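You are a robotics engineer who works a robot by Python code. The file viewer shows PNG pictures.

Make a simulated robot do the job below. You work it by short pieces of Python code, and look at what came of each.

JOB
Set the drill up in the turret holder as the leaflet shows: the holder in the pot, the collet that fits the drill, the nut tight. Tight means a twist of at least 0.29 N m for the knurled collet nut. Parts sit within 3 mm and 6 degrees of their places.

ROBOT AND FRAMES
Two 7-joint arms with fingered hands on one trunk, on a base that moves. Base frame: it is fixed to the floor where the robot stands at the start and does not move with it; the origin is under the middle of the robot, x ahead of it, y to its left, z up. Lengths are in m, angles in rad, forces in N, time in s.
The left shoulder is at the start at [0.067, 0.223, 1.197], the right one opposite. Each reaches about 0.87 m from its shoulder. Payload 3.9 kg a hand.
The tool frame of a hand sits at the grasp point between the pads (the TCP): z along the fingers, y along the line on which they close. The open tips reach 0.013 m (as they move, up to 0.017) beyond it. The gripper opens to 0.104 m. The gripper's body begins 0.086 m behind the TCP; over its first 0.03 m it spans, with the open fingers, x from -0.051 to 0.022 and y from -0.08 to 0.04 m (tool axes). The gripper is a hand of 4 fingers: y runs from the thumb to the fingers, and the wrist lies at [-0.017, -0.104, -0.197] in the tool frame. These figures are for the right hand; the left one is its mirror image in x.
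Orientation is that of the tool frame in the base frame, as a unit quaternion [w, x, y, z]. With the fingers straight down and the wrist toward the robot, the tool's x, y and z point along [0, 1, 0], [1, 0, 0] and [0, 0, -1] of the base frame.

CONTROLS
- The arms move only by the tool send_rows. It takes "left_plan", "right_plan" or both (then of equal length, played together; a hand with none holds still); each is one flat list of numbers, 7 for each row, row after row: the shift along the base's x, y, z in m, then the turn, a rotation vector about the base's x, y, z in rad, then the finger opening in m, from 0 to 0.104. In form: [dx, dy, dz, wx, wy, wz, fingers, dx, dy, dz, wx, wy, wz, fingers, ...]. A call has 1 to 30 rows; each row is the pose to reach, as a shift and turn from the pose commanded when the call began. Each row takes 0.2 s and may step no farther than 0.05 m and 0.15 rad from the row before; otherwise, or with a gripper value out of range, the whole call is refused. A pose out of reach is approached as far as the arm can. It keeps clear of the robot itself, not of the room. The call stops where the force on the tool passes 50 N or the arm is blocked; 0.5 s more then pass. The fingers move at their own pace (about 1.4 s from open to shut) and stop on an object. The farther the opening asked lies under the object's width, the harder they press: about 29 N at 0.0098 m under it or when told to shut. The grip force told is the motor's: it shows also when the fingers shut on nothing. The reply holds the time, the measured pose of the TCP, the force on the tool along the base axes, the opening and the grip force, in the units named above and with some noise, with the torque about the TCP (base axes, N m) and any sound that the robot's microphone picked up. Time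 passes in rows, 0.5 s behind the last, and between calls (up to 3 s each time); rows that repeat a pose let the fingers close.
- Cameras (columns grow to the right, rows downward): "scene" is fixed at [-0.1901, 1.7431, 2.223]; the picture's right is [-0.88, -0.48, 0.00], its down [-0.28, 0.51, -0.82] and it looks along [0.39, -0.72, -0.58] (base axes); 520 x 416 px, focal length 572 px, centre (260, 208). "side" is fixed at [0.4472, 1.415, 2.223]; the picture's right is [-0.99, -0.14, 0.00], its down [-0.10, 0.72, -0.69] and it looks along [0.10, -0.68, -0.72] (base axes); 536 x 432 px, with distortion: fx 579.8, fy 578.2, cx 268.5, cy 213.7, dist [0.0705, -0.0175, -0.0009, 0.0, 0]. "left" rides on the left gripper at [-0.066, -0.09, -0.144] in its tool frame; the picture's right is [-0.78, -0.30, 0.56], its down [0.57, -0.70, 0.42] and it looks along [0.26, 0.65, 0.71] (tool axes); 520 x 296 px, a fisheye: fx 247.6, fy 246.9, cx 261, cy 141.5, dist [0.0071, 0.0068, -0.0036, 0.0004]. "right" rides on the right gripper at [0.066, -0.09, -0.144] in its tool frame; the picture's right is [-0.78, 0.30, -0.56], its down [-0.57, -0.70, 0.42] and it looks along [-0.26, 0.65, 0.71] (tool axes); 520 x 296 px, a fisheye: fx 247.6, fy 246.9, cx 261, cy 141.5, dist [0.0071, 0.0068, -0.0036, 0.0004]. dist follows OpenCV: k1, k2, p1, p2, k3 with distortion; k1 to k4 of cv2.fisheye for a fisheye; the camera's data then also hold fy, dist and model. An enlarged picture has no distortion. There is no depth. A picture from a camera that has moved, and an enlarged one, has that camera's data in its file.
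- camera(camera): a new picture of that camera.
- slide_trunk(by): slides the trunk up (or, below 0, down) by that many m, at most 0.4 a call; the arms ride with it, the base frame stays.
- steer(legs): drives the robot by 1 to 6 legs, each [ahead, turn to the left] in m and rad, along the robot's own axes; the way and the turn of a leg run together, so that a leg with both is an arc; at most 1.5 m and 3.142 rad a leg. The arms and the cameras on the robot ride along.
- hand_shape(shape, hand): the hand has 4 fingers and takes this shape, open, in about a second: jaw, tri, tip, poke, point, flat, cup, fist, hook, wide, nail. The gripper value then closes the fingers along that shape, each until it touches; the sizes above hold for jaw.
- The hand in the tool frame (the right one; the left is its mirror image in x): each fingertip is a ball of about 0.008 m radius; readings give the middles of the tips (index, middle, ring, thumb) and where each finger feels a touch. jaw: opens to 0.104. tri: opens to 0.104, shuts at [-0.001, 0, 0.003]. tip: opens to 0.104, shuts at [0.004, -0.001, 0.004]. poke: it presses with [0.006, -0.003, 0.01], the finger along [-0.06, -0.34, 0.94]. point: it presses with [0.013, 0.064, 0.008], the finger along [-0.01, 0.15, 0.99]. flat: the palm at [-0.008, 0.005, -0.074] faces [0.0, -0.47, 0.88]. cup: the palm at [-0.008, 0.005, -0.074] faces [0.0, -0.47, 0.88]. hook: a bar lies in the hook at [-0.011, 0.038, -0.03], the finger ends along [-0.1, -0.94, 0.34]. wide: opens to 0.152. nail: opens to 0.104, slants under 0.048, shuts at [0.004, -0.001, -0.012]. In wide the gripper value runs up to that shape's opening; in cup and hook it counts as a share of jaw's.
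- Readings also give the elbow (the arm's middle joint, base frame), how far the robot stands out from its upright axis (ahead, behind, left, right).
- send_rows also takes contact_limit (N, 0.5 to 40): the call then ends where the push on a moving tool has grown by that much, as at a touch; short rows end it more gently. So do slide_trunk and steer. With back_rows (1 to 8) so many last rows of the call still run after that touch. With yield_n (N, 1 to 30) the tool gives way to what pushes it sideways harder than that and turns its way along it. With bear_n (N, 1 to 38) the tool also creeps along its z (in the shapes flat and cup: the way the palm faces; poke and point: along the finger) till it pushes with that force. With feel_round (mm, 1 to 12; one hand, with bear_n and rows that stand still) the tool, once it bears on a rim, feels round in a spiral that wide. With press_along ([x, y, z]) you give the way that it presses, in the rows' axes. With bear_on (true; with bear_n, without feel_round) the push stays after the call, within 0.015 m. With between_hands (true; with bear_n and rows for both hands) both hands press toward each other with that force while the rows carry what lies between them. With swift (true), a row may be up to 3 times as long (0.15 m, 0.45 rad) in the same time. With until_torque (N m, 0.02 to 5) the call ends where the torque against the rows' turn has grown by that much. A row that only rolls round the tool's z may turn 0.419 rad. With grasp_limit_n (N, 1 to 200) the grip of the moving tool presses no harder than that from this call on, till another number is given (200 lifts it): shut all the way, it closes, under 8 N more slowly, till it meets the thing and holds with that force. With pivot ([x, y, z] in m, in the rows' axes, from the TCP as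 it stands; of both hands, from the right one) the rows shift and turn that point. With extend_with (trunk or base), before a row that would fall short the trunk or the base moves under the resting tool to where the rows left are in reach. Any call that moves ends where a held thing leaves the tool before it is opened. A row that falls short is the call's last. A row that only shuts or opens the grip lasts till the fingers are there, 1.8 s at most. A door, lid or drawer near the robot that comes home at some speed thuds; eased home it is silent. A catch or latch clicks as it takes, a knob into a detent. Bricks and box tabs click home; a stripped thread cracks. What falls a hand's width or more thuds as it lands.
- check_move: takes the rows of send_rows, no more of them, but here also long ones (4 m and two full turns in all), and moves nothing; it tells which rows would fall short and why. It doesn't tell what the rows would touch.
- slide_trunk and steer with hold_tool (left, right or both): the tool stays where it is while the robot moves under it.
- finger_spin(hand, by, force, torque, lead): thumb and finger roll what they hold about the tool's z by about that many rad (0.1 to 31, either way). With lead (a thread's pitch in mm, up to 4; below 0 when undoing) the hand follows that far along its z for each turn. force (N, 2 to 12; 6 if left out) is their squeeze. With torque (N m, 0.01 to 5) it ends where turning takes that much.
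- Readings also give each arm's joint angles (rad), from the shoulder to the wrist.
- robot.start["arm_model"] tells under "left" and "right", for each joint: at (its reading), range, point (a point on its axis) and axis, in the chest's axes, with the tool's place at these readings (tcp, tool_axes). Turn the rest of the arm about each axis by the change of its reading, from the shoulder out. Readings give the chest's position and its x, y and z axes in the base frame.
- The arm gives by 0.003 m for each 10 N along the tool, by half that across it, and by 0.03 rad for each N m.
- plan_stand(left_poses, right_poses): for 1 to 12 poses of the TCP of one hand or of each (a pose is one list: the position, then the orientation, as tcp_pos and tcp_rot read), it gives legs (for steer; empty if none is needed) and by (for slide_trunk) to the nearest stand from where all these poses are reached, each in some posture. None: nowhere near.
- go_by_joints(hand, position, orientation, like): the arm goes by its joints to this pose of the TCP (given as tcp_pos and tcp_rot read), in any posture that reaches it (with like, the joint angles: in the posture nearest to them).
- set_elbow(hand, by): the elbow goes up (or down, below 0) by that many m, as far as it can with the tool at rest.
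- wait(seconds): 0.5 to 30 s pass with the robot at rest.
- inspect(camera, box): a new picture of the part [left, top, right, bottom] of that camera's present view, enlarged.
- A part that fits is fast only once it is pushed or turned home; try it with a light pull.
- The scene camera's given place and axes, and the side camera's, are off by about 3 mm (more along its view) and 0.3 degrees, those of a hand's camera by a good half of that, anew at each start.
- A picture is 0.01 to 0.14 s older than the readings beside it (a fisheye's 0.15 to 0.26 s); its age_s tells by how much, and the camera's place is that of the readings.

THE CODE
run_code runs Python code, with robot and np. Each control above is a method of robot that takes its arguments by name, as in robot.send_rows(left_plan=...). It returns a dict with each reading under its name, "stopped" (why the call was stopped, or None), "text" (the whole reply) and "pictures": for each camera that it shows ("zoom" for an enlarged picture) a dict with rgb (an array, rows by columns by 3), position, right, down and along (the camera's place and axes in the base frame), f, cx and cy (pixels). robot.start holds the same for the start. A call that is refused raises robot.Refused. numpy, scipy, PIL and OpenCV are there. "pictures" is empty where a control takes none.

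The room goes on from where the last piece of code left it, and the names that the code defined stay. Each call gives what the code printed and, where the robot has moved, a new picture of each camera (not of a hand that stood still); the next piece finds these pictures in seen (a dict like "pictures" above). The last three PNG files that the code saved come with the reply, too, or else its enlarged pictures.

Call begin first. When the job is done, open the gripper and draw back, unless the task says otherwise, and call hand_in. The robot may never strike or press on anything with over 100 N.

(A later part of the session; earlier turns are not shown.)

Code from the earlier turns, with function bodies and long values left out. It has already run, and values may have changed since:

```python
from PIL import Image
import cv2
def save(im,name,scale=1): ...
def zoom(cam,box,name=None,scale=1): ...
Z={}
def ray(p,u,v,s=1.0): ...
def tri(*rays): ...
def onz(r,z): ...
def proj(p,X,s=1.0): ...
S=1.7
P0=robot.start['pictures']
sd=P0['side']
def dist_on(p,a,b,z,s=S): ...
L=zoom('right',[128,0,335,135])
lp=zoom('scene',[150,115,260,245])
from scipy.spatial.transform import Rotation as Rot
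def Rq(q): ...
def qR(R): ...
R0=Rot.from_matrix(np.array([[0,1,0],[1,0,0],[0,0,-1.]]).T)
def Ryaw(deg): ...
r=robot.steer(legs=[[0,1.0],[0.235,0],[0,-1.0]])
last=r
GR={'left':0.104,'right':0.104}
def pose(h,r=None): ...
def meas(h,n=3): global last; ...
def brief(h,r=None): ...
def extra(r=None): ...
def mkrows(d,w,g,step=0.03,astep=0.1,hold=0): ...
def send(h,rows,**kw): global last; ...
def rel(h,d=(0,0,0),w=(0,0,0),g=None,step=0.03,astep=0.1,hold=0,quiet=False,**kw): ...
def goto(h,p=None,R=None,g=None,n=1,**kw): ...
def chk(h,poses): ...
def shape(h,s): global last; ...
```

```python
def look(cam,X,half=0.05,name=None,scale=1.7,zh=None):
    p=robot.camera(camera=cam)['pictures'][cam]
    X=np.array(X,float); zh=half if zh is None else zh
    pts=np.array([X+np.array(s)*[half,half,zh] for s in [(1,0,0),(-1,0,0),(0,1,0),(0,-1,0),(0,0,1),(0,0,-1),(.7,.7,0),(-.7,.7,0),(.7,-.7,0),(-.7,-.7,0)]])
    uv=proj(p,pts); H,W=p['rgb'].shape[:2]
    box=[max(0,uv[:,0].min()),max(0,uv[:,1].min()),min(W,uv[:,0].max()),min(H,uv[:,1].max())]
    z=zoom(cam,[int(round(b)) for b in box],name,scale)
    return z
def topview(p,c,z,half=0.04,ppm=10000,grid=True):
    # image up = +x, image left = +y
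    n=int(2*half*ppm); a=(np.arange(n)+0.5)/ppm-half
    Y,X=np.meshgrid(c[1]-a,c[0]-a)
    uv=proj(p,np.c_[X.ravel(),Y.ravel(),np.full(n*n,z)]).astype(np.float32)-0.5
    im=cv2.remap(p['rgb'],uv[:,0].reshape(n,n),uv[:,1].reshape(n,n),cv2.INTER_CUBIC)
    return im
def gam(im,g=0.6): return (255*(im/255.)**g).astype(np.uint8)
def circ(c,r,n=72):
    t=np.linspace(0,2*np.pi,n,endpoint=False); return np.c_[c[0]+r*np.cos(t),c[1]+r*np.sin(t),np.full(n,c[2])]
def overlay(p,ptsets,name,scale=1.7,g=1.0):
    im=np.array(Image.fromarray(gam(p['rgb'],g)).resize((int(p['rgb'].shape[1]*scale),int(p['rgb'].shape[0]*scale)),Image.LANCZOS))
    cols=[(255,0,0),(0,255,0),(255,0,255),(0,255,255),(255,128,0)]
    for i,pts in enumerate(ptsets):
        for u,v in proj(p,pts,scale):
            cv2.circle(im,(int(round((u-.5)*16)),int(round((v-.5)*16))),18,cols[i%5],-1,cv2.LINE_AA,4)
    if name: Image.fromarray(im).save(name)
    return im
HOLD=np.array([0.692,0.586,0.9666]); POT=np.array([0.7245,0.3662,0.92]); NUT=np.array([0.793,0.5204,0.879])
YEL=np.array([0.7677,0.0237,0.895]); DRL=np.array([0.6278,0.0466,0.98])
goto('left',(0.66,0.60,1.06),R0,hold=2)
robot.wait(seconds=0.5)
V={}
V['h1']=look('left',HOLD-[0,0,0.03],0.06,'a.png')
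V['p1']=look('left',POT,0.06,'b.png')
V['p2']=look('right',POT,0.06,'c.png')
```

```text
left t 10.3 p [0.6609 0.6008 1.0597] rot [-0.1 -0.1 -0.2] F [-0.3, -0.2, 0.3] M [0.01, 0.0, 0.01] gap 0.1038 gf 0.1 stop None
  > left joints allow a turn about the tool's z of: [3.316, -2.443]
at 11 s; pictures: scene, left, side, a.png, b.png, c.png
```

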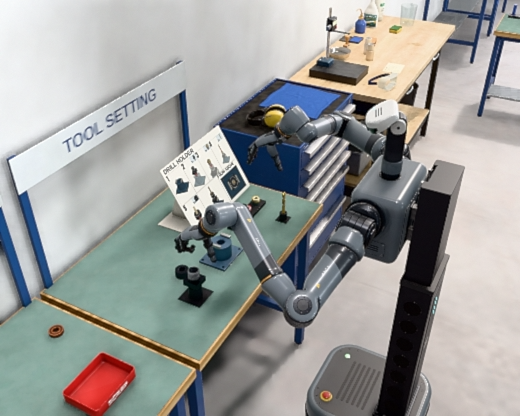

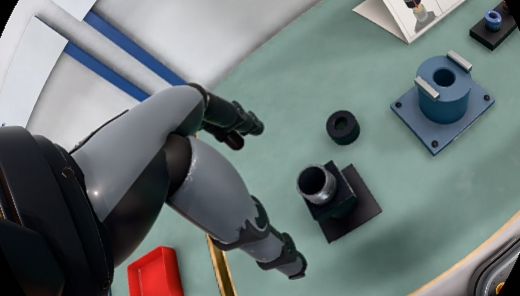

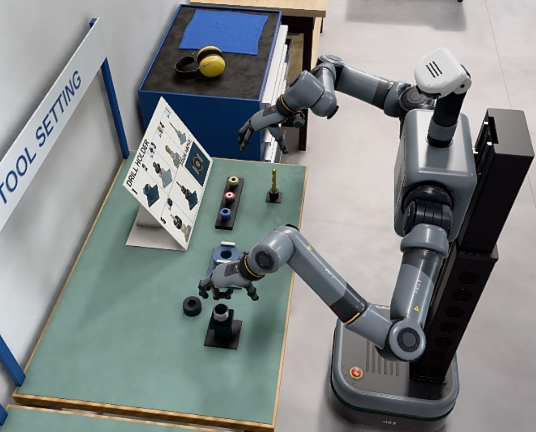

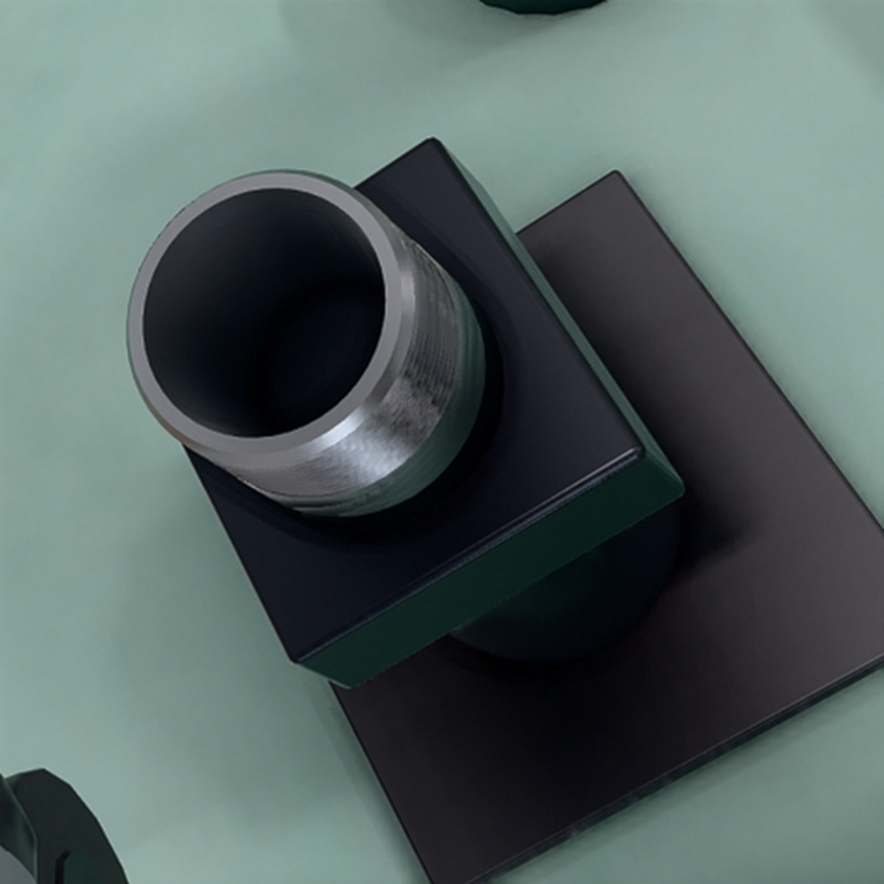

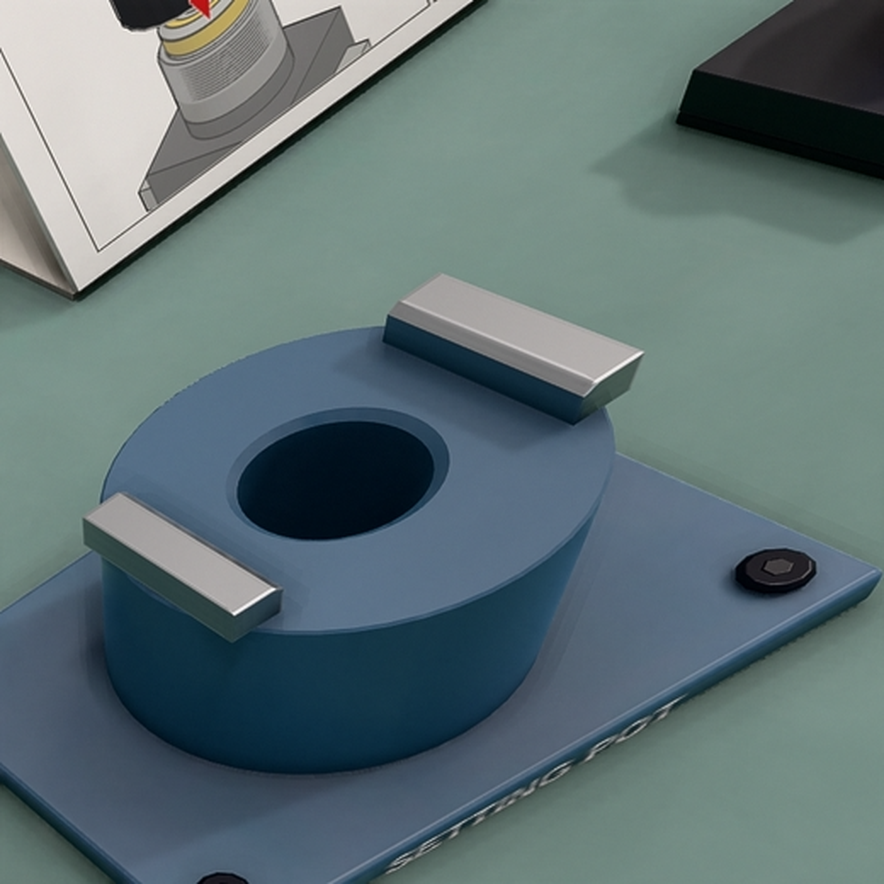

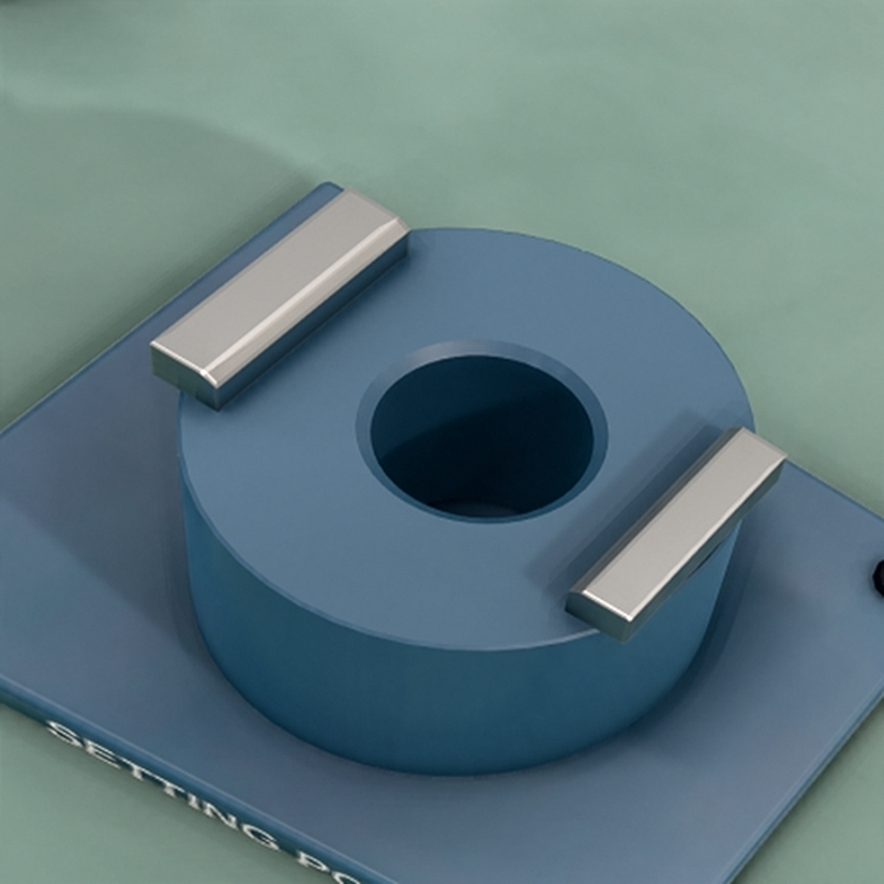

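```python
from scipy.optimize import least_squares
from scipy.ndimage import map_coordinates, gaussian_filter
def edgepts(p,c,r,w=0.0015,sign=0,n=90,arc=None):
    g=gaussian_filter(np.log(p['rgb'].astype(float).mean(2)+12),0.8)
    out=[];H,W=g.shape
    for t in np.linspace(0,2*np.pi,n,endpoint=False):
        if arc is not None and not ((np.degrees(t)-arc[0])%360<=(arc[1]-arc[0])): continue
        rr=np.linspace(r-w,r+w,61)
        P=np.c_[c[0]+rr*np.cos(t),c[1]+rr*np.sin(t),np.full(61,c[2])]
        uv=proj(p,P)
        if uv.min()<2 or uv[:,0].max()>W-2 or uv[:,1].max()>H-2: continue
        v=map_coordinates(g,[uv[:,1]-.5,uv[:,0]-.5],order=3); d=np.gradient(v)
        d=np.abs(d) if sign==0 else d*sign
        i=int(np.argmax(d))
        if 1<i<59: out.append(uv[i])
    return np.array(out)
def fitc(ps,c,r,free='xyr',sign=0,ws=(0.003,0.0015,0.0008),arc=None):
    if isinstance(ps,dict): ps=[ps]
    x=np.array([*c,r],float); idx=['xyzr'.index(k) for k in free]
    for w in ws:
        rays=[]
        for p in ps:
            for u,v in edgepts(p,x[:3],x[3],w,sign,arc=arc): rays.append(ray(p,u,v))
        O=np.array([a for a,b in rays]);D=np.array([b for a,b in rays])
        def res(y):
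            q=x.copy();q[idx]=y
            P=O+D*((q[2]-O[:,2])/D[:,2])[:,None]
            return (np.hypot(P[:,0]-q[0],P[:,1]-q[1])-q[3])*1000
        s=least_squares(res,x[idx],loss='cauchy',f_scale=0.15,x_scale=0.001); x[idx]=s.x
    return x,round(float(np.median(np.abs(s.fun))),3),len(O)
print('holder inner h1',fitc(V['h1'],HOLD,0.0164,sign=1))
print('holder inner h1 z',fitc(V['h1'],HOLD,0.0164,free='xyz',sign=1))
print('holder inner side',fitc(Z['s1'],HOLD,0.0164,sign=1))
print('holder inner r2',fitc(Z['r2'],HOLD,0.0164,sign=1))
for k in ['p1','p2']: print('pot',k,fitc(V[k],POT-[0,0,0.002],0.0153,sign=1,arc=(-90,90)), fitc(V[k],POT,0.04,arc=(130,230)))
a=onz(ray(V['h1'],433,138,S),0.93);b=onz(ray(V['h1'],645,452,S),0.93);c=onz(ray(V['h1'],294,662,S),0.93);print(a,b,c,(a+c)/2,np.linalg.norm(a-b),np.linalg.norm(c-b),np.degrees(np.arctan2((a-b)[1],(a-b)[0])),np.degrees(np.arctan2((c-b)[1],(c-b)[0])))
print('keys')
k=[tri(ray(V['p1'],383,342,S),ray(V['p2'],728,457,S)) ,tri(ray(V['p1'],575,423,S),ray(V['p2'],566,613,S)),tri(ray(V['p1'],280,612,S),ray(V['p2'],217,410,S)),tri(ray(V['p1'],443,274,S),ray(V['p2'],788,457,S)),tri(ray(V['p1'],644,352,S),ray(V['p2'],630,620,S)),tri(ray(V['p1'],83,518,S),ray(V['p2'],347,190,S)),tri(ray(V['p1'],233,615,S),ray(V['p2'],151,345,S))]
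for x in k: print(x)
ims=[topview(V['p1'],POT,0.92,0.05,5000),topview(V['p2'],POT,0.92,0.05,5000),topview(Z['s2'],POT,0.92,0.05,5000)]
for im in ims:
    cv2.circle(im,(250,250),int(0.0175*5000),(255,0,0),1);cv2.circle(im,(250,250),200,(255,0,0),1)
save(np.hstack(ims),'a.png')
```

```text
holder inner h1 (array([0.6955, 0.5871, 0.9666, 0.0166]), 0.013, 90)
holder inner h1 z (array([0.6941, 0.5865, 0.9693, 0.0164]), 0.012, 90)
holder inner side (array([0.6921, 0.5867, 0.9666, 0.0165]), 0.029, 90)
holder inner r2 (array([0.693 , 0.5859, 0.9666, 0.0166]), 0.126, 84)
pot p1 (array([0.727 , 0.3682, 0.918 , 0.0153]), 0.017, 45) (array([0.7298, 0.3672, 0.92  , 0.0431]), 0.125, 23)
pot p2 (array([0.7236, 0.3674, 0.918 , 0.0154]), 0.015, 45) (array([0.7223, 0.3669, 0.92  , 0.0386]), 0.06, 25)
[0.723  0.5601 0.93  ] [0.6683 0.5593 0.93  ] [0.6678 0.6141 0.93  ] [0.6954 0.5871 0.93  ] 0.05472231397326849 0.0547357866928608 0.738684104352069 90.52283942486098
keys
(array([0.7459, 0.3385, 0.9176]), [0.0022, 0.0022])
(array([0.706 , 0.3388, 0.9193]), [0.0017, 0.0017])
(array([0.7054, 0.3966, 0.9196]), [0.0015, 0.0015])
(array([0.7455, 0.329 , 0.9288]), [0.0013, 0.0013])
(array([0.7062, 0.329 , 0.9291]), [0.0014, 0.0014])
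(array([0.7446, 0.407 , 0.9294]), [0.0018, 0.0018])
(array([0.7056, 0.4066, 0.929 ]), [0.0017, 0.0017])
at 11 s; pictures: a.png
```

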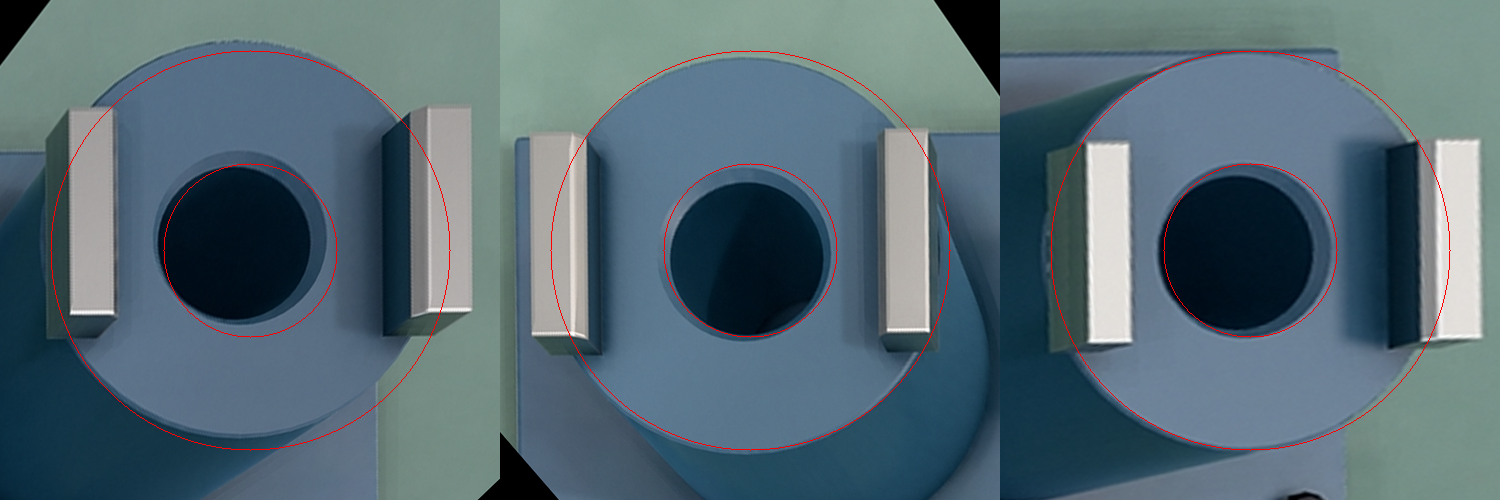

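```python
A=[];B=[];C=[];F=[]
for i in range(8):
    r=robot.camera(camera='left'); p=r['pictures']['left']
    A.append(p['position']); B.append(p['along'])
    if i==0: print(r.keys())
    w=robot.wait(seconds=0.5); C.append(list(w['left_tcp_pos'])+list(np.degrees((Rq(w['left_tcp_rot'])*R0.inv()).as_rotvec()))); F.append(list(w['left_wrist_force'])+list(w['left_moment']))
print(np.c_[A,B]);print(np.array(C));print(np.array(F))
print(w['text'])
```

```text
dict_keys(['stopped', 'text', 'taken', 'pictures'])
[[ 0.5706  0.536   1.2035  0.6499  0.263  -0.7131]
 [ 0.5706  0.536   1.2035  0.6499  0.263  -0.7132]
 [ 0.5706  0.5359  1.2036  0.6499  0.263  -0.7131]
 [ 0.5706  0.5359  1.2036  0.6499  0.263  -0.7131]
 [ 0.5706  0.536   1.2036  0.6499  0.263  -0.7131]
 [ 0.5706  0.536   1.2036  0.6498  0.263  -0.7132]
 [ 0.5707  0.536   1.2036  0.6498  0.263  -0.7132]
 [ 0.5707  0.536   1.2036  0.6498  0.263  -0.7132]]
[[ 0.6608  0.6008  1.0598 -0.081  -0.081  -0.2429]
 [ 0.6608  0.6008  1.0598 -0.081  -0.081  -0.2429]
 [ 0.6608  0.6008  1.0598 -0.081  -0.081  -0.2429]
 [ 0.6608  0.6008  1.0598 -0.081  -0.081  -0.2429]
 [ 0.6608  0.6008  1.0598 -0.081  -0.081  -0.2429]
 [ 0.6608  0.6008  1.0598 -0.081  -0.081  -0.2429]
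 [ 0.6608  0.6008  1.0598 -0.081  -0.081  -0.2429]
 [ 0.6608  0.6008  1.0598 -0.081  -0.081  -0.2429]]
[[ 0.7  -0.7   0.3   0.   -0.03 -0.01]
 [-0.1   0.1  -0.7   0.   -0.03  0.  ]
 [ 0.2   0.3   1.   -0.03  0.02 -0.04]
 [ 0.7  -0.6  -1.   -0.04  0.    0.05]
 [ 0.4   0.   -0.3   0.02 -0.01  0.  ]
 [-1.1   0.2   0.    0.04  0.06  0.02]
 [ 0.3  -0.1   0.1   0.02 -0.01  0.01]
 [-0.4  -0.7  -0.3  -0.01  0.    0.  ]]
time_s: 14.9
left_tcp_pos: [0.6608, 0.6008, 1.0598]
left_tcp_rot: [0.001, 0.709, 0.706, 0.0]
left_wrist_force: [-0.4, -0.7, -0.3]
left_mean force: [-0.33, -0.03, -0.42]
left_moment: [-0.01, 0.0, 0.0]
left_finger_gap: 0.1038
left_grip_force: 0.1
left_shape: tri
left_fingertips: [[-0.0121, 0.0587, 0.0023], [0.0111, 0.0595, 0.0039], [0.0304, -0.0073, -0.0531], [-0.0001, -0.0599, 0.0007]]
left_joint angles: [0.108, 1.122, 0.223, 2.138, 1.038, -1.497, 0.445]
left_elbow: [0.2542, 0.6874, 1.0845]
right_tcp_pos: [0.6384, 0.1873, 1.179]
right_tcp_rot: [-0.001, 0.709, 0.705, 0.0]
right_wrist_force: [-0.3, -0.4, -0.4]
right_mean force: [-0.34, 0.06, -0.12]
right_moment: [0.03, -0.03, 0.01]
right_finger_gap: 0.1037
right_grip_force: 0.1
right_shape: jaw
right_fingertips: [[0.0123, 0.0585, 0.003], [-0.011, 0.0602, 0.004], [-0.0358, 0.0597, -0.0001], [0.0004, -0.0598, 0.0012]]
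right_joint angles: [1.396, 0.824, -0.834, 2.171, 1.126, -1.876, 1.447]
right_elbow: [0.4853, -0.1453, 1.2247]
trunk travel left (down, up): [-0.65, 0.29]
robot x, y, heading: [0.1344, 0.2014, -0.002]
stands out: [0.602, 0.235, 0.563, 0.416]
chest position: [0.1339, 0.2026, 1.1969]
chest axes: [[1.0, -0.0038, -0.0002], [0.0038, 1.0, -0.0001], [0.0002, 0.0001, 1.0]]
at 15 s; pictures: scene, side
```

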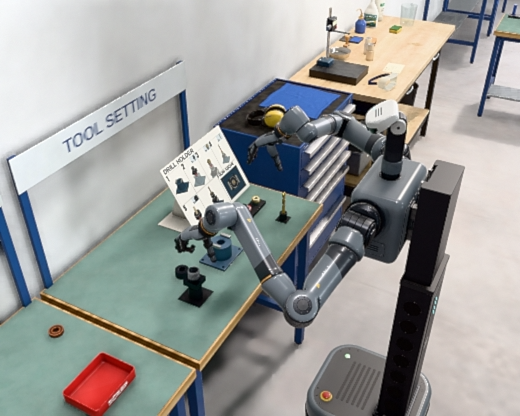

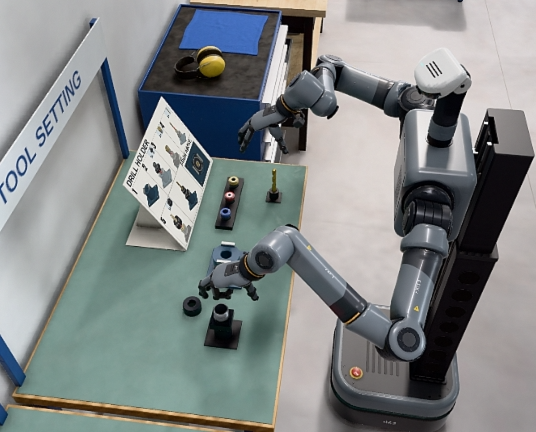

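```python
def Rt(yaw=0,pitch=0,roll=0): return Rot.from_euler('xyz',[roll,pitch,yaw],degrees=True)*R0
CAL={'left':[],'right':[]}
CAL['left'].append({'hold':V['h1'],'pot':V['p1']})
def inview(cam,X,m=12):
    p=robot.camera(camera=cam)['pictures'][cam]; u,v=proj(p,X)[0]
    return m<u<520-m and m<v<296-m
thumbs=[]
for p,R in [((0.66,0.58,1.05),Rt(-45)),((0.68,0.62,1.06),Rt(-75)),((0.66,0.60,1.07),Rt(30)),((0.68,0.60,1.07),Rt(0,-25)),((0.62,0.56,1.07),Rt(-10,20)),((0.66,0.62,1.07),Rt(-10,0,-25))]:
    r=goto('left',p,R,hold=2)
    if r['stopped']: break
    robot.wait(seconds=0.7)
    d={}
    if inview('left',HOLD): d['hold']=look('left',HOLD,0.035,zh=0.01)
    if inview('left',POT): d['pot']=look('left',POT,0.045,zh=0.01)
    CAL['left'].append(d)
    thumbs.append(np.vstack([cv2.resize(d[k]['rgb'],(260,260)) if k in d else np.zeros((260,260,3),np.uint8) for k in ['hold','pot']]))
save(np.hstack(thumbs),'a.png')
```

```text
left t 17.5 p [0.6597 0.5798 1.0488] rot [  0.2   0.2 -45. ] F [-0.2, -0.9, 0.1] M [0.03, 0.01, 0.0] gap 0.1038 gf 0.1 stop None
  > left joints allow a turn about the tool's z of: [2.793, -3.142]
left t 20.4 p [0.6805 0.6199 1.0611] rot [ -0.3  -0.3 -74.8] F [0.1, 0.3, 0.4] M [0.0, 0.01, 0.01] gap 0.1038 gf 0.0 stop None
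  > left joints allow a turn about the tool's z of: [1.92, -3.84]
left t 26.3 p [0.6594 0.6007 1.07  ] rot [ 0.   0.2 29.8] F [0.5, -0.1, -0.2] M [0.01, 0.02, -0.03] gap 0.1038 gf 0.0 stop None
  > left joints allow a turn about the tool's z of: [3.84, -1.92]
left t 29.9 p [0.6794 0.6    1.0684] rot [  0.3 -25.1   0.1] F [-0.5, 0.7, -0.1] M [-0.02, 0.01, -0.01] gap 0.1038 gf 0.0 stop None
  > left joints allow a turn about the tool's z of: [3.665, -1.396]
left t 33.6 p [0.6193 0.5605 1.0724] rot [  1.6  20.2 -10. ] F [0.2, 0.5, 0.5] M [0.01, 0.01, 0.03] gap 0.1038 gf 0.1 stop None
  > left joints allow a turn about the tool's z of: [1.745, -2.967]
left t 36.6 p [0.6604 0.6171 1.0677] rot [-25.2   2.5  -9.7] F [-0.2, 0.0, -0.1] M [0.02, 0.0, -0.04] gap 0.1038 gf 0.0 stop None
  > left joints allow a turn about the tool's z of: [1.396, -2.967]
at 37 s; pictures: scene, left, side, a.png
```

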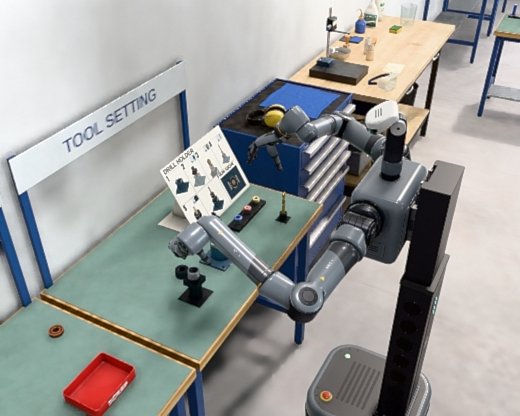

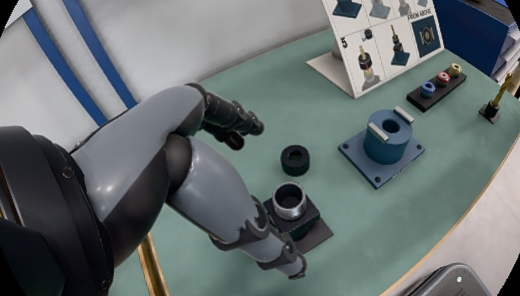

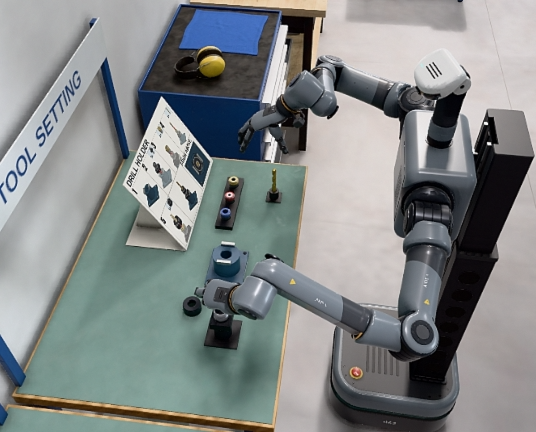

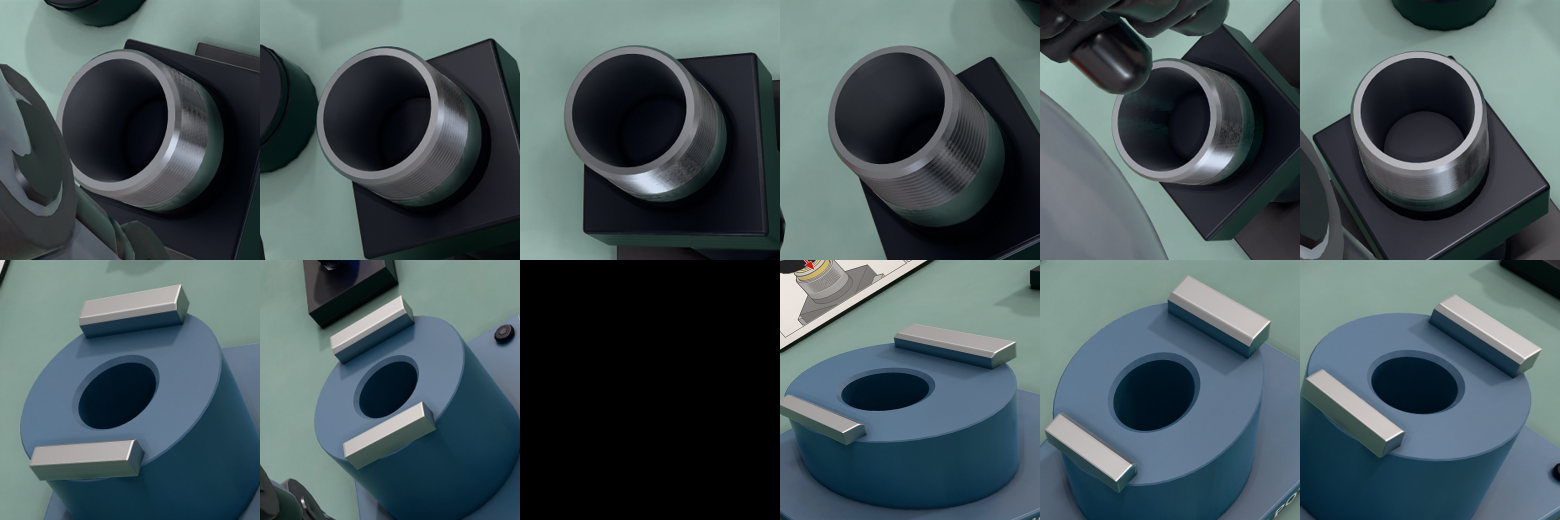

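```python
def corr(p,x):
    # x: rotvec(3) and shift(3) in camera axes
    M=np.array([p['right'],p['down'],p['along']]).T
    U,_,Vt=np.linalg.svd(M); M=U@Vt
    M2=M@Rot.from_rotvec(x[:3]).as_matrix()
    q=dict(p); q['right'],q['down'],q['along']=M2.T; q['position']=p['position']+M@x[3:6]
    return q
def fararc(p,c,a=115):
    t=np.degrees(np.arctan2(c[1]-p['position'][1],c[0]-p['position'][0])); return (t-a,t+a)
def rays_np(p,uv):
    x=(uv[:,0]-p['cx'])/p['f'];y=(uv[:,1]-p['cy'])/p['f']
    return p['along'][None]+x[:,None]*p['right'][None]+y[:,None]*p['down'][None]
FE={'hold':np.array([0.694,0.587,0.967,0.0165]),'pot':np.array([0.7255,0.3675,0.918,0.0153])}
def collect(views):
    obs=[]
    for i,d in enumerate(views):
        for k,p in d.items():
            f=FE[k]; arc=fararc(p,f) if k=='pot' else None
            x,m,n=fitc(p,f[:3],f[3],free='xy',sign=1,arc=arc,ws=(0.004,0.002,0.001))
            x,m,n=fitc(p,x[:3],x[3],free='xyr',sign=1,arc=arc,ws=(0.0006,))
            uv=edgepts(p,x[:3],x[3],0.0004,1,arc=arc)
            print(i,k,x,m,n)
            if m<0.08: obs.append((i,k,p,uv))
    return obs
def bundle(obs,keys,prior=None):
    def centre(p,uv,f):
        D=rays_np(p,uv); P=p['position']+D*((f[2]-p['position'][2])/D[:,2])[:,None]
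        return (np.hypot(P[:,0]-f[0],P[:,1]-f[1])-f[3])*1000
    def res(y):
        out=[y[:3]/np.radians(0.2)*0.5,y[3:6]/0.002*0.5]
        for i,k,p,uv in obs:
            j=6+4*keys.index(k); out.append(centre(corr(p,y[:6]),uv,y[j:j+4]))
        if prior:
            for k,f in prior.items():
                j=6+4*keys.index(k); out.append((y[j:j+3]-f[:3])*1000*4)
        return np.concatenate(out)
    y0=np.concatenate([np.zeros(6)]+[FE[k] for k in keys])
    s=least_squares(res,y0,x_scale=0.001,loss='soft_l1',f_scale=1.0)
    y=s.x; print('rot deg',np.degrees(y[:3]),'shift mm',y[3:6]*1000,'rms',np.sqrt(np.mean(s.fun**2)))
    for j,k in enumerate(keys): print(k,y[6+4*j:10+4*j])
    for i,k,p,uv in obs:
        j=6+4*keys.index(k); print(i,k,round(float(np.sqrt(np.mean(centre(corr(p,y[:6]),uv,y[j:j+4])**2))),2),end='; ')
    print()
    return y
obsL=collect(CAL['left']); yL=bundle(obsL,['hold','pot'])
```

```text
0 hold [0.6953 0.587  0.967  0.0166] 0.013 90
0 pot [0.7269 0.3682 0.918  0.0154] 0.012 57
1 hold [0.6938 0.5859 0.967  0.0165] 0.02 90
1 pot [0.7256 0.3674 0.918  0.0153] 0.02 57
2 hold [0.6933 0.5839 0.967  0.0165] 0.018 90
2 pot [0.7252 0.3644 0.918  0.0153] 0.022 57
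3 hold [0.6946 0.5886 0.967  0.0166] 0.012 90
4 hold [0.6955 0.5876 0.967  0.0167] 0.011 90
4 pot [0.7272 0.3676 0.918  0.0154] 0.015 58
5 hold [0.6947 0.5847 0.967  0.0165] 0.02 83
5 pot [0.7266 0.3658 0.918  0.0154] 0.011 58
6 hold [0.6954 0.5859 0.967  0.0166] 0.013 90
6 pot [0.7275 0.3664 0.918  0.0154] 0.015 57
rot deg [-0.2048 -0.153  -0.4247] shift mm [ 0.8142  1.223  -2.0614] rms 0.5275829384817319
hold [0.6925 0.587  0.9671 0.0166]
pot [0.7264 0.3672 0.918  0.0154]
0 hold 0.27; 0 pot 0.56; 1 hold 0.91; 1 pot 1.32; 2 hold 0.39; 2 pot 0.33; 3 hold 0.29; 4 hold 0.24; 4 pot 0.31; 5 hold 0.47; 5 pot 0.34; 6 hold 0.23; 6 pot 0.18;
at 37 s; pictures: none, as the robot has not moved
```

```python
XC={'left':yL[:6],'right':np.zeros(6)}
HOLD=np.array([0.693,0.587,0.967]); POT=np.array([0.7262,0.3672,0.92])
goto('left',(0.693,0.587,1.04),Ryaw(0.6),hold=2)
for g in [0.08,0.055,0.045,0.033,0.012]:
    rel('left',g=g,hold=2,quiet=True); print(g,last['left_finger_gap'],last['left_fingertips'])
    if g==0.055:
        z=look('side',(0.66,0.587,1.06),0.11,'a.png'); z=look('scene',(0.66,0.587,1.06),0.11,'b.png'); z=look('right',(0.66,0.587,1.06),0.11,'c.png')
rel('left',g=0.08,hold=2)
```

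```text
left t 39.4 p [0.6924 0.5893 1.0434] rot [ 0.1 -0.4  0.6] F [0.1, 0.3, 0.4] M [-0.01, 0.01, 0.03] gap 0.1038 gf 0.1 stop None
  > left joints allow a turn about the tool's z of: [3.316, -2.443]
0.08 0.0798 [[-0.0117, 0.0482, 0.0037], [0.0102, 0.0478, 0.0035], [0.03, -0.0073, -0.0542], [0.0006, -0.0472, 0.0025]]
0.055 0.0543 [[-0.0096, 0.0352, 0.0043], [0.0113, 0.0343, 0.0044], [0.03, -0.0073, -0.0542], [-0.0007, -0.0352, 0.003]]
0.045 0.0444 [[-0.0096, 0.0301, 0.004], [0.0103, 0.0301, 0.0036], [0.03, -0.0073, -0.0542], [0.0004, -0.0313, 0.0025]]
0.033 0.031 [[-0.0086, 0.0239, 0.0039], [0.0118, 0.0244, 0.0048], [0.03, -0.0073, -0.0542], [-0.0001, -0.0248, 0.0026]]
0.012 0.0105 [[-0.008, 0.0136, 0.0039], [0.0113, 0.0135, 0.0041], [0.03, -0.0073, -0.0542], [0.0, -0.014, 0.003]]
left t 47.8 p [0.6926 0.589  1.0433] rot [ 0.1 -0.4  0.6] F [-1.0, 0.0, 0.3] M [0.03, 0.0, -0.01] gap 0.0818 gf 0.1 stop None
  > left joints allow a turn about the tool's z of: [3.316, -2.443]
at 48 s; pictures: scene, left, side, a.png, b.png, c.png
```

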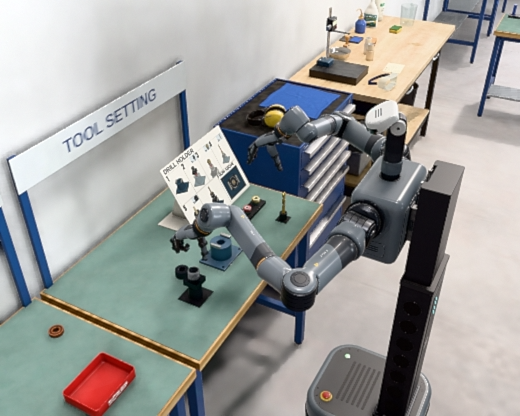

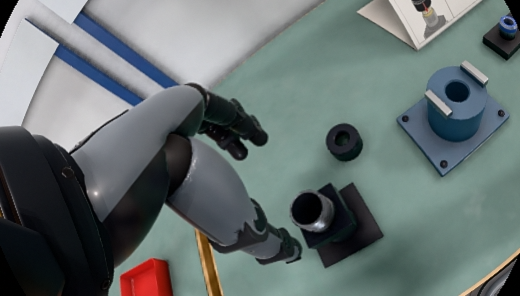

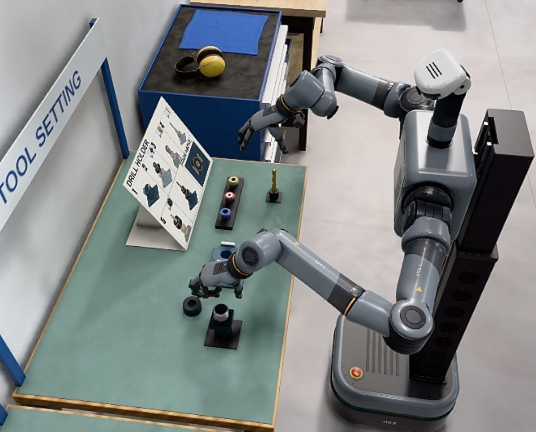

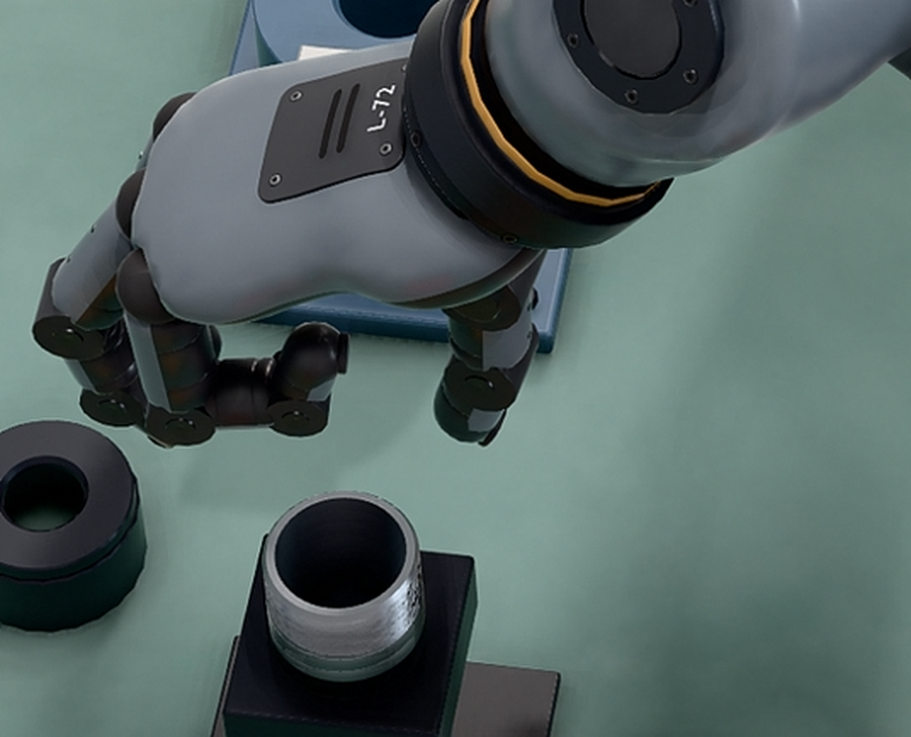

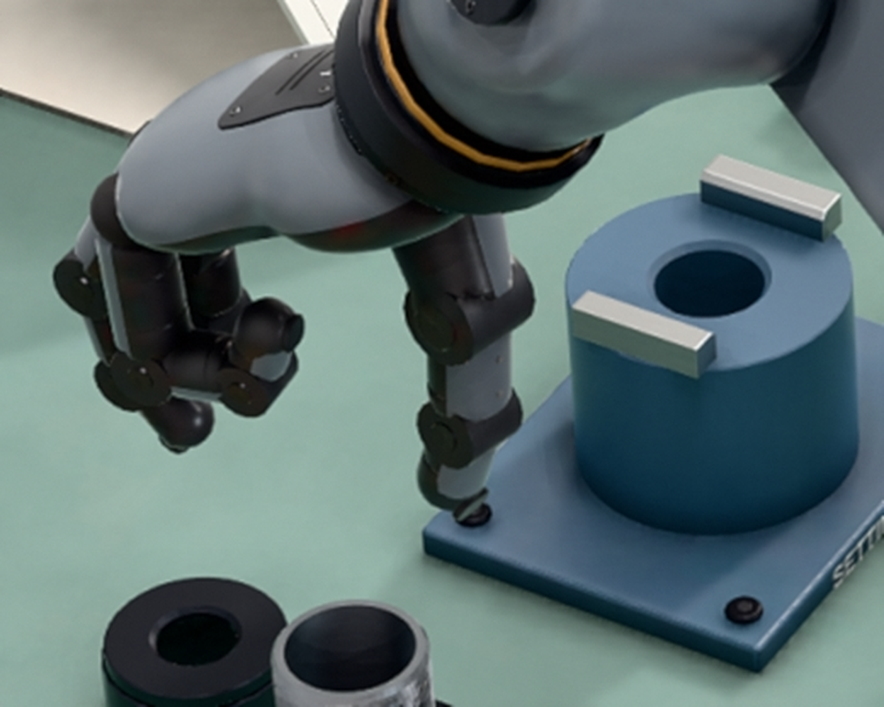

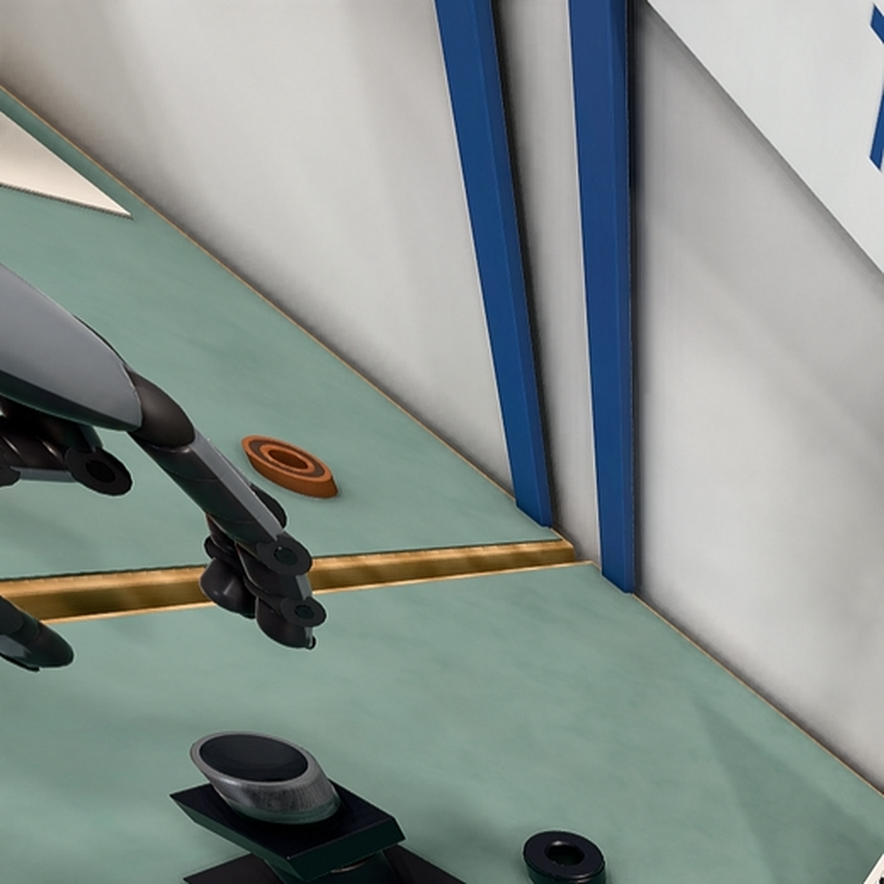

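```python
def gotox(h,p,R=None,tol=0.0006,it=3,**kw):
    r=goto(h,p,R,hold=1,quiet=True,**kw)
    for i in range(it):
        if r['stopped']: break
        pp,Rc=meas(h,1)
        if np.linalg.norm(pp-p)<tol and (R is None or (R*Rc.inv()).magnitude()<0.004): break
        r=goto(h,p,R,hold=1,quiet=True,**{k:v for k,v in kw.items() if k!='g'})
    brief(h); 
    if r['stopped']: print('STOP',r['stopped'])
    return r
def lookc(cam,X,half=0.05,name=None,scale=1.7,zh=None):
    z=look(cam,X,half,name,scale,zh)
    return corr(z,XC[cam]) if cam in XC else z
gotox('left',np.array([0.693,0.589,0.99]),Ryaw(0.6))
r=goto('left',(0.693,0.589,0.95),Ryaw(0.6),contact_limit=4,step=0.01)
z=lookc('left',(0.693,0.587,0.94),0.06,'a.png'); z2=look('side',(0.693,0.587,0.95),0.07,'b.png'); z3=look('scene',(0.693,0.587,0.95),0.07,'c.png')
print(fitc(z,HOLD,0.0166,free='xy',sign=1))
```

```text
left t 53.9 p [0.6927 0.5892 0.9884] rot [ 0.3 -0.2  0.6] F [0.8, 0.0, 0.8] M [0.01, 0.01, 0.02] gap 0.0818 gf 0.1 stop None
left t 56.4 p [0.6931 0.5858 0.9496] rot [-0.1  0.1  0.6] F [0.9, 0.7, 0.5] M [-0.01, -0.01, 0.03] gap 0.0818 gf 0.1 stop None
  > left joints allow a turn about the tool's z of: [3.491, -2.269]
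(array([0.6923, 0.5849, 0.967 , 0.0166]), 0.31, 69)
at 56 s; pictures: scene, left, side, a.png, b.png, c.png
```

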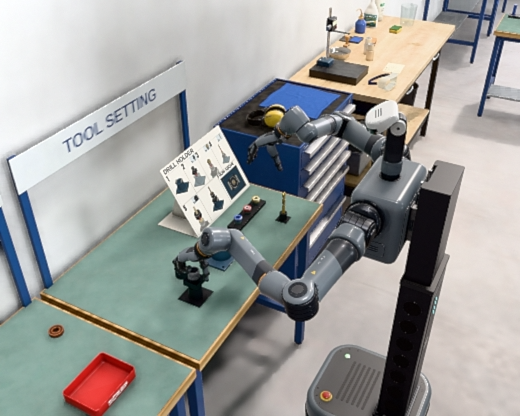

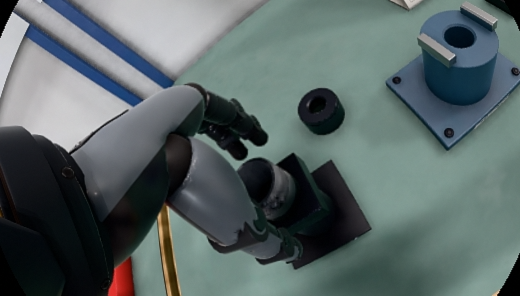

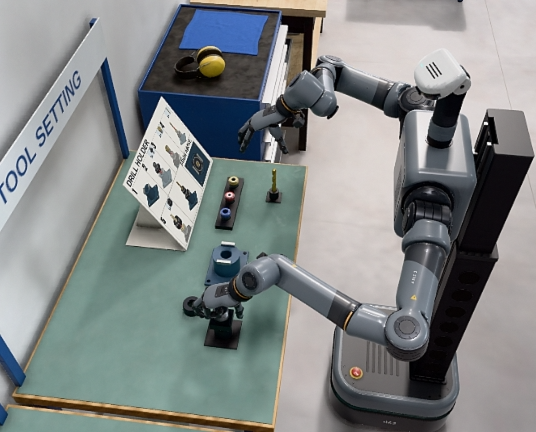

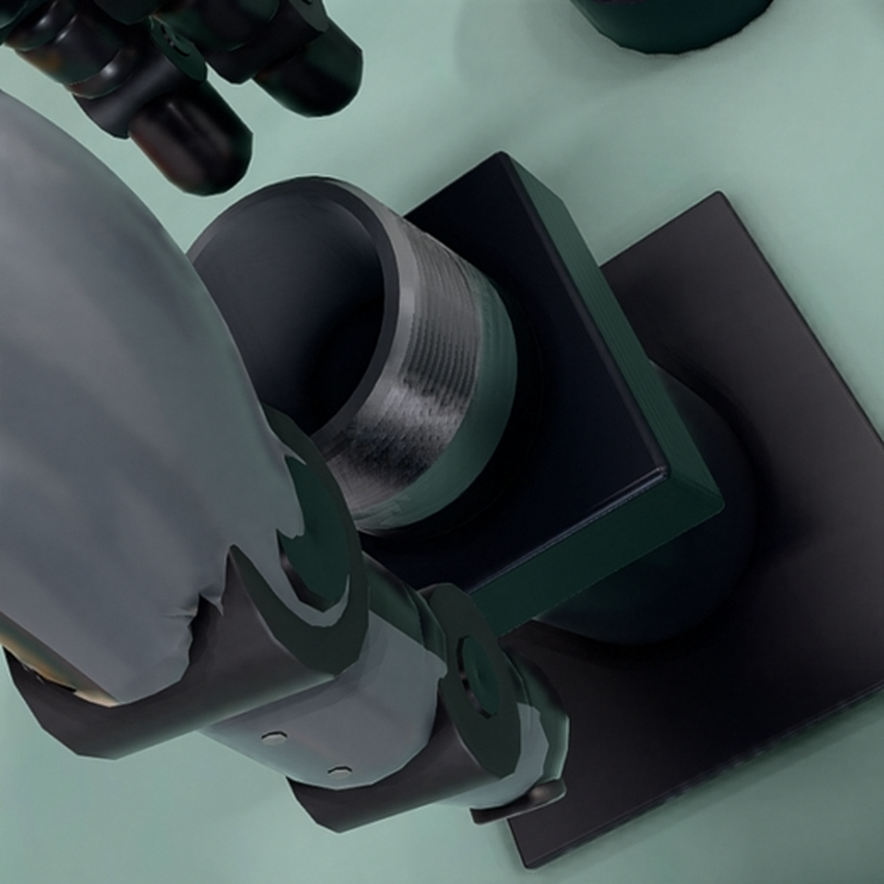

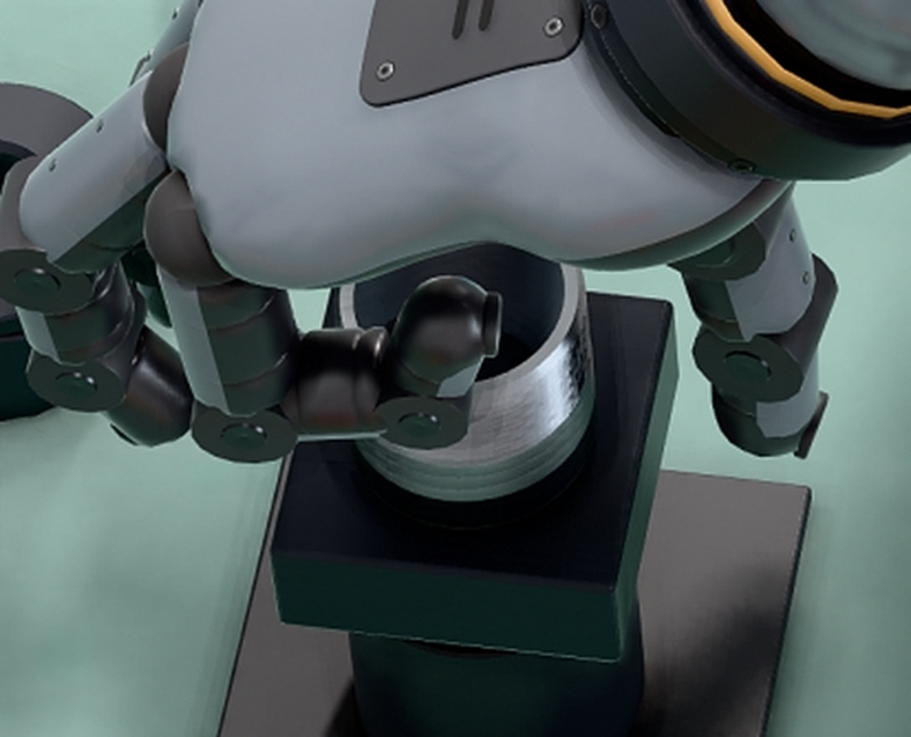

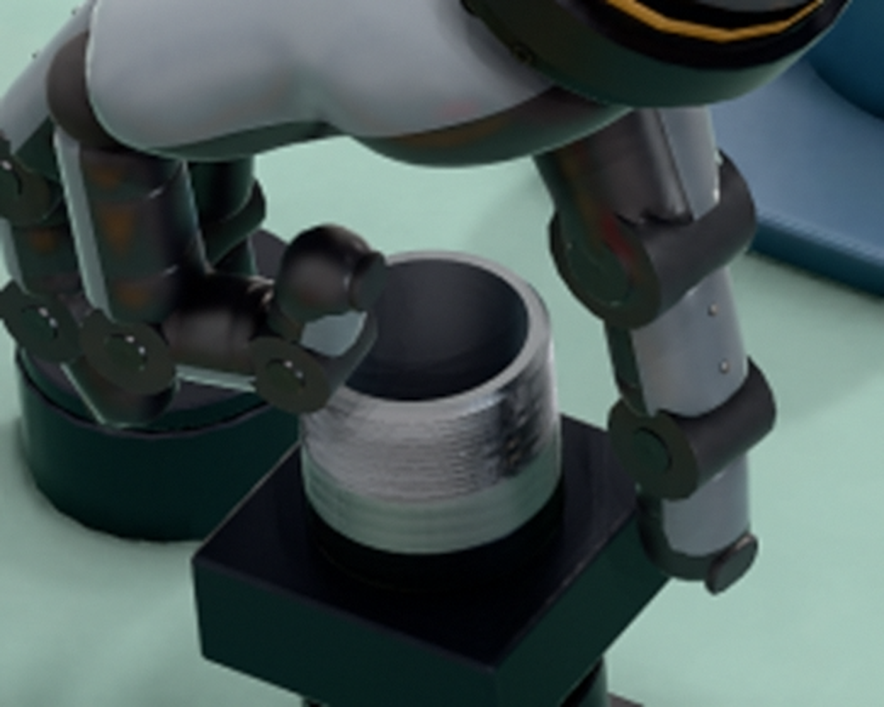

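```python
meas('left',2); brief('left'); print(last['left_joint angles'],last['chest position'])
rel('left',(0,0.004,0),hold=2); print(last['left_joint angles'],last['chest position'])
meas('left',2); brief('left')
for i in range(3):
    r=rel('left',(0,0,-0.008),step=0.004,contact_limit=3); print(last['left_joint angles'],last['chest position'])
    if r['stopped']: break
meas('left',2); brief('left')
z=lookc('left',(0.693,0.587,0.93),0.055,'a.png'); z2=look('side',(0.693,0.587,0.94),0.06,'b.png'); z3=look('scene',(0.693,0.587,0.94),0.06,'c.png')
```

```text
left t 57.4 p [0.693  0.5859 0.9499] rot [-0.1  0.1  0.6] F [-0.4, 0.2, 0.0] M [0.04, -0.02, -0.01] gap 0.0818 gf 0.0 stop None
[0.103, 1.368, -0.213, 2.049, 0.962, -1.028, 0.663] [0.1332, 0.2018, 1.1947]
left t 58.1 p [0.6931 0.591  0.9519] rot [-0.1  0.1  0.6] F [-0.5, 0.2, 0.1] M [0.04, 0.02, 0.05] gap 0.0818 gf 0.1 stop None
  > left joints allow a turn about the tool's z of: [3.491, -2.269]
[0.096, 1.374, -0.204, 2.042, 0.972, -1.023, 0.653] [0.1331, 0.2019, 1.1947]
left t 59.1 p [0.6932 0.5908 0.9519] rot [-0.1  0.1  0.6] F [-1.5, 0.1, 0.0] M [-0.01, 0.0, -0.01] gap 0.0818 gf 0.1 stop None
left t 59.9 p [0.6923 0.5914 0.9436] rot [0.1 0.1 0.6] F [-0.2, -0.5, 0.0] M [-0.03, -0.01, -0.01] gap 0.0818 gf 0.1 stop None
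  > left joints allow a turn about the tool's z of: [3.491, -2.269]
[0.094, 1.361, -0.218, 2.035, 0.955, -1.012, 0.653] [0.1332, 0.2018, 1.1947]
left t 60.8 p [0.6936 0.5916 0.9343] rot [0.  0.2 0.6] F [-0.3, -0.3, -0.1] M [0.02, -0.02, 0.02] gap 0.0818 gf 0.1 stop None
  > left joints allow a turn about the tool's z of: [3.491, -2.269]
[0.089, 1.347, -0.232, 2.028, 0.935, -1.0, 0.654] [0.1331, 0.2018, 1.1947]
left t 61.7 p [0.6933 0.5911 0.9266] rot [-0.1  0.1  0.6] F [0.3, 0.0, 0.2] M [0.01, 0.03, -0.04] gap 0.0818 gf 0.0 stop None
  > left joints allow a turn about the tool's z of: [3.491, -2.269]
[0.087, 1.335, -0.248, 2.019, 0.915, -0.988, 0.656] [0.1331, 0.2018, 1.1947]
left t 62.7 p [0.6933 0.5909 0.9266] rot [-0.1  0.1  0.6] F [-0.8, -0.1, -0.4] M [0.01, 0.02, -0.01] gap 0.0818 gf 0.0 stop None
at 63 s; pictures: scene, left, side, a.png, b.png, c.png
```

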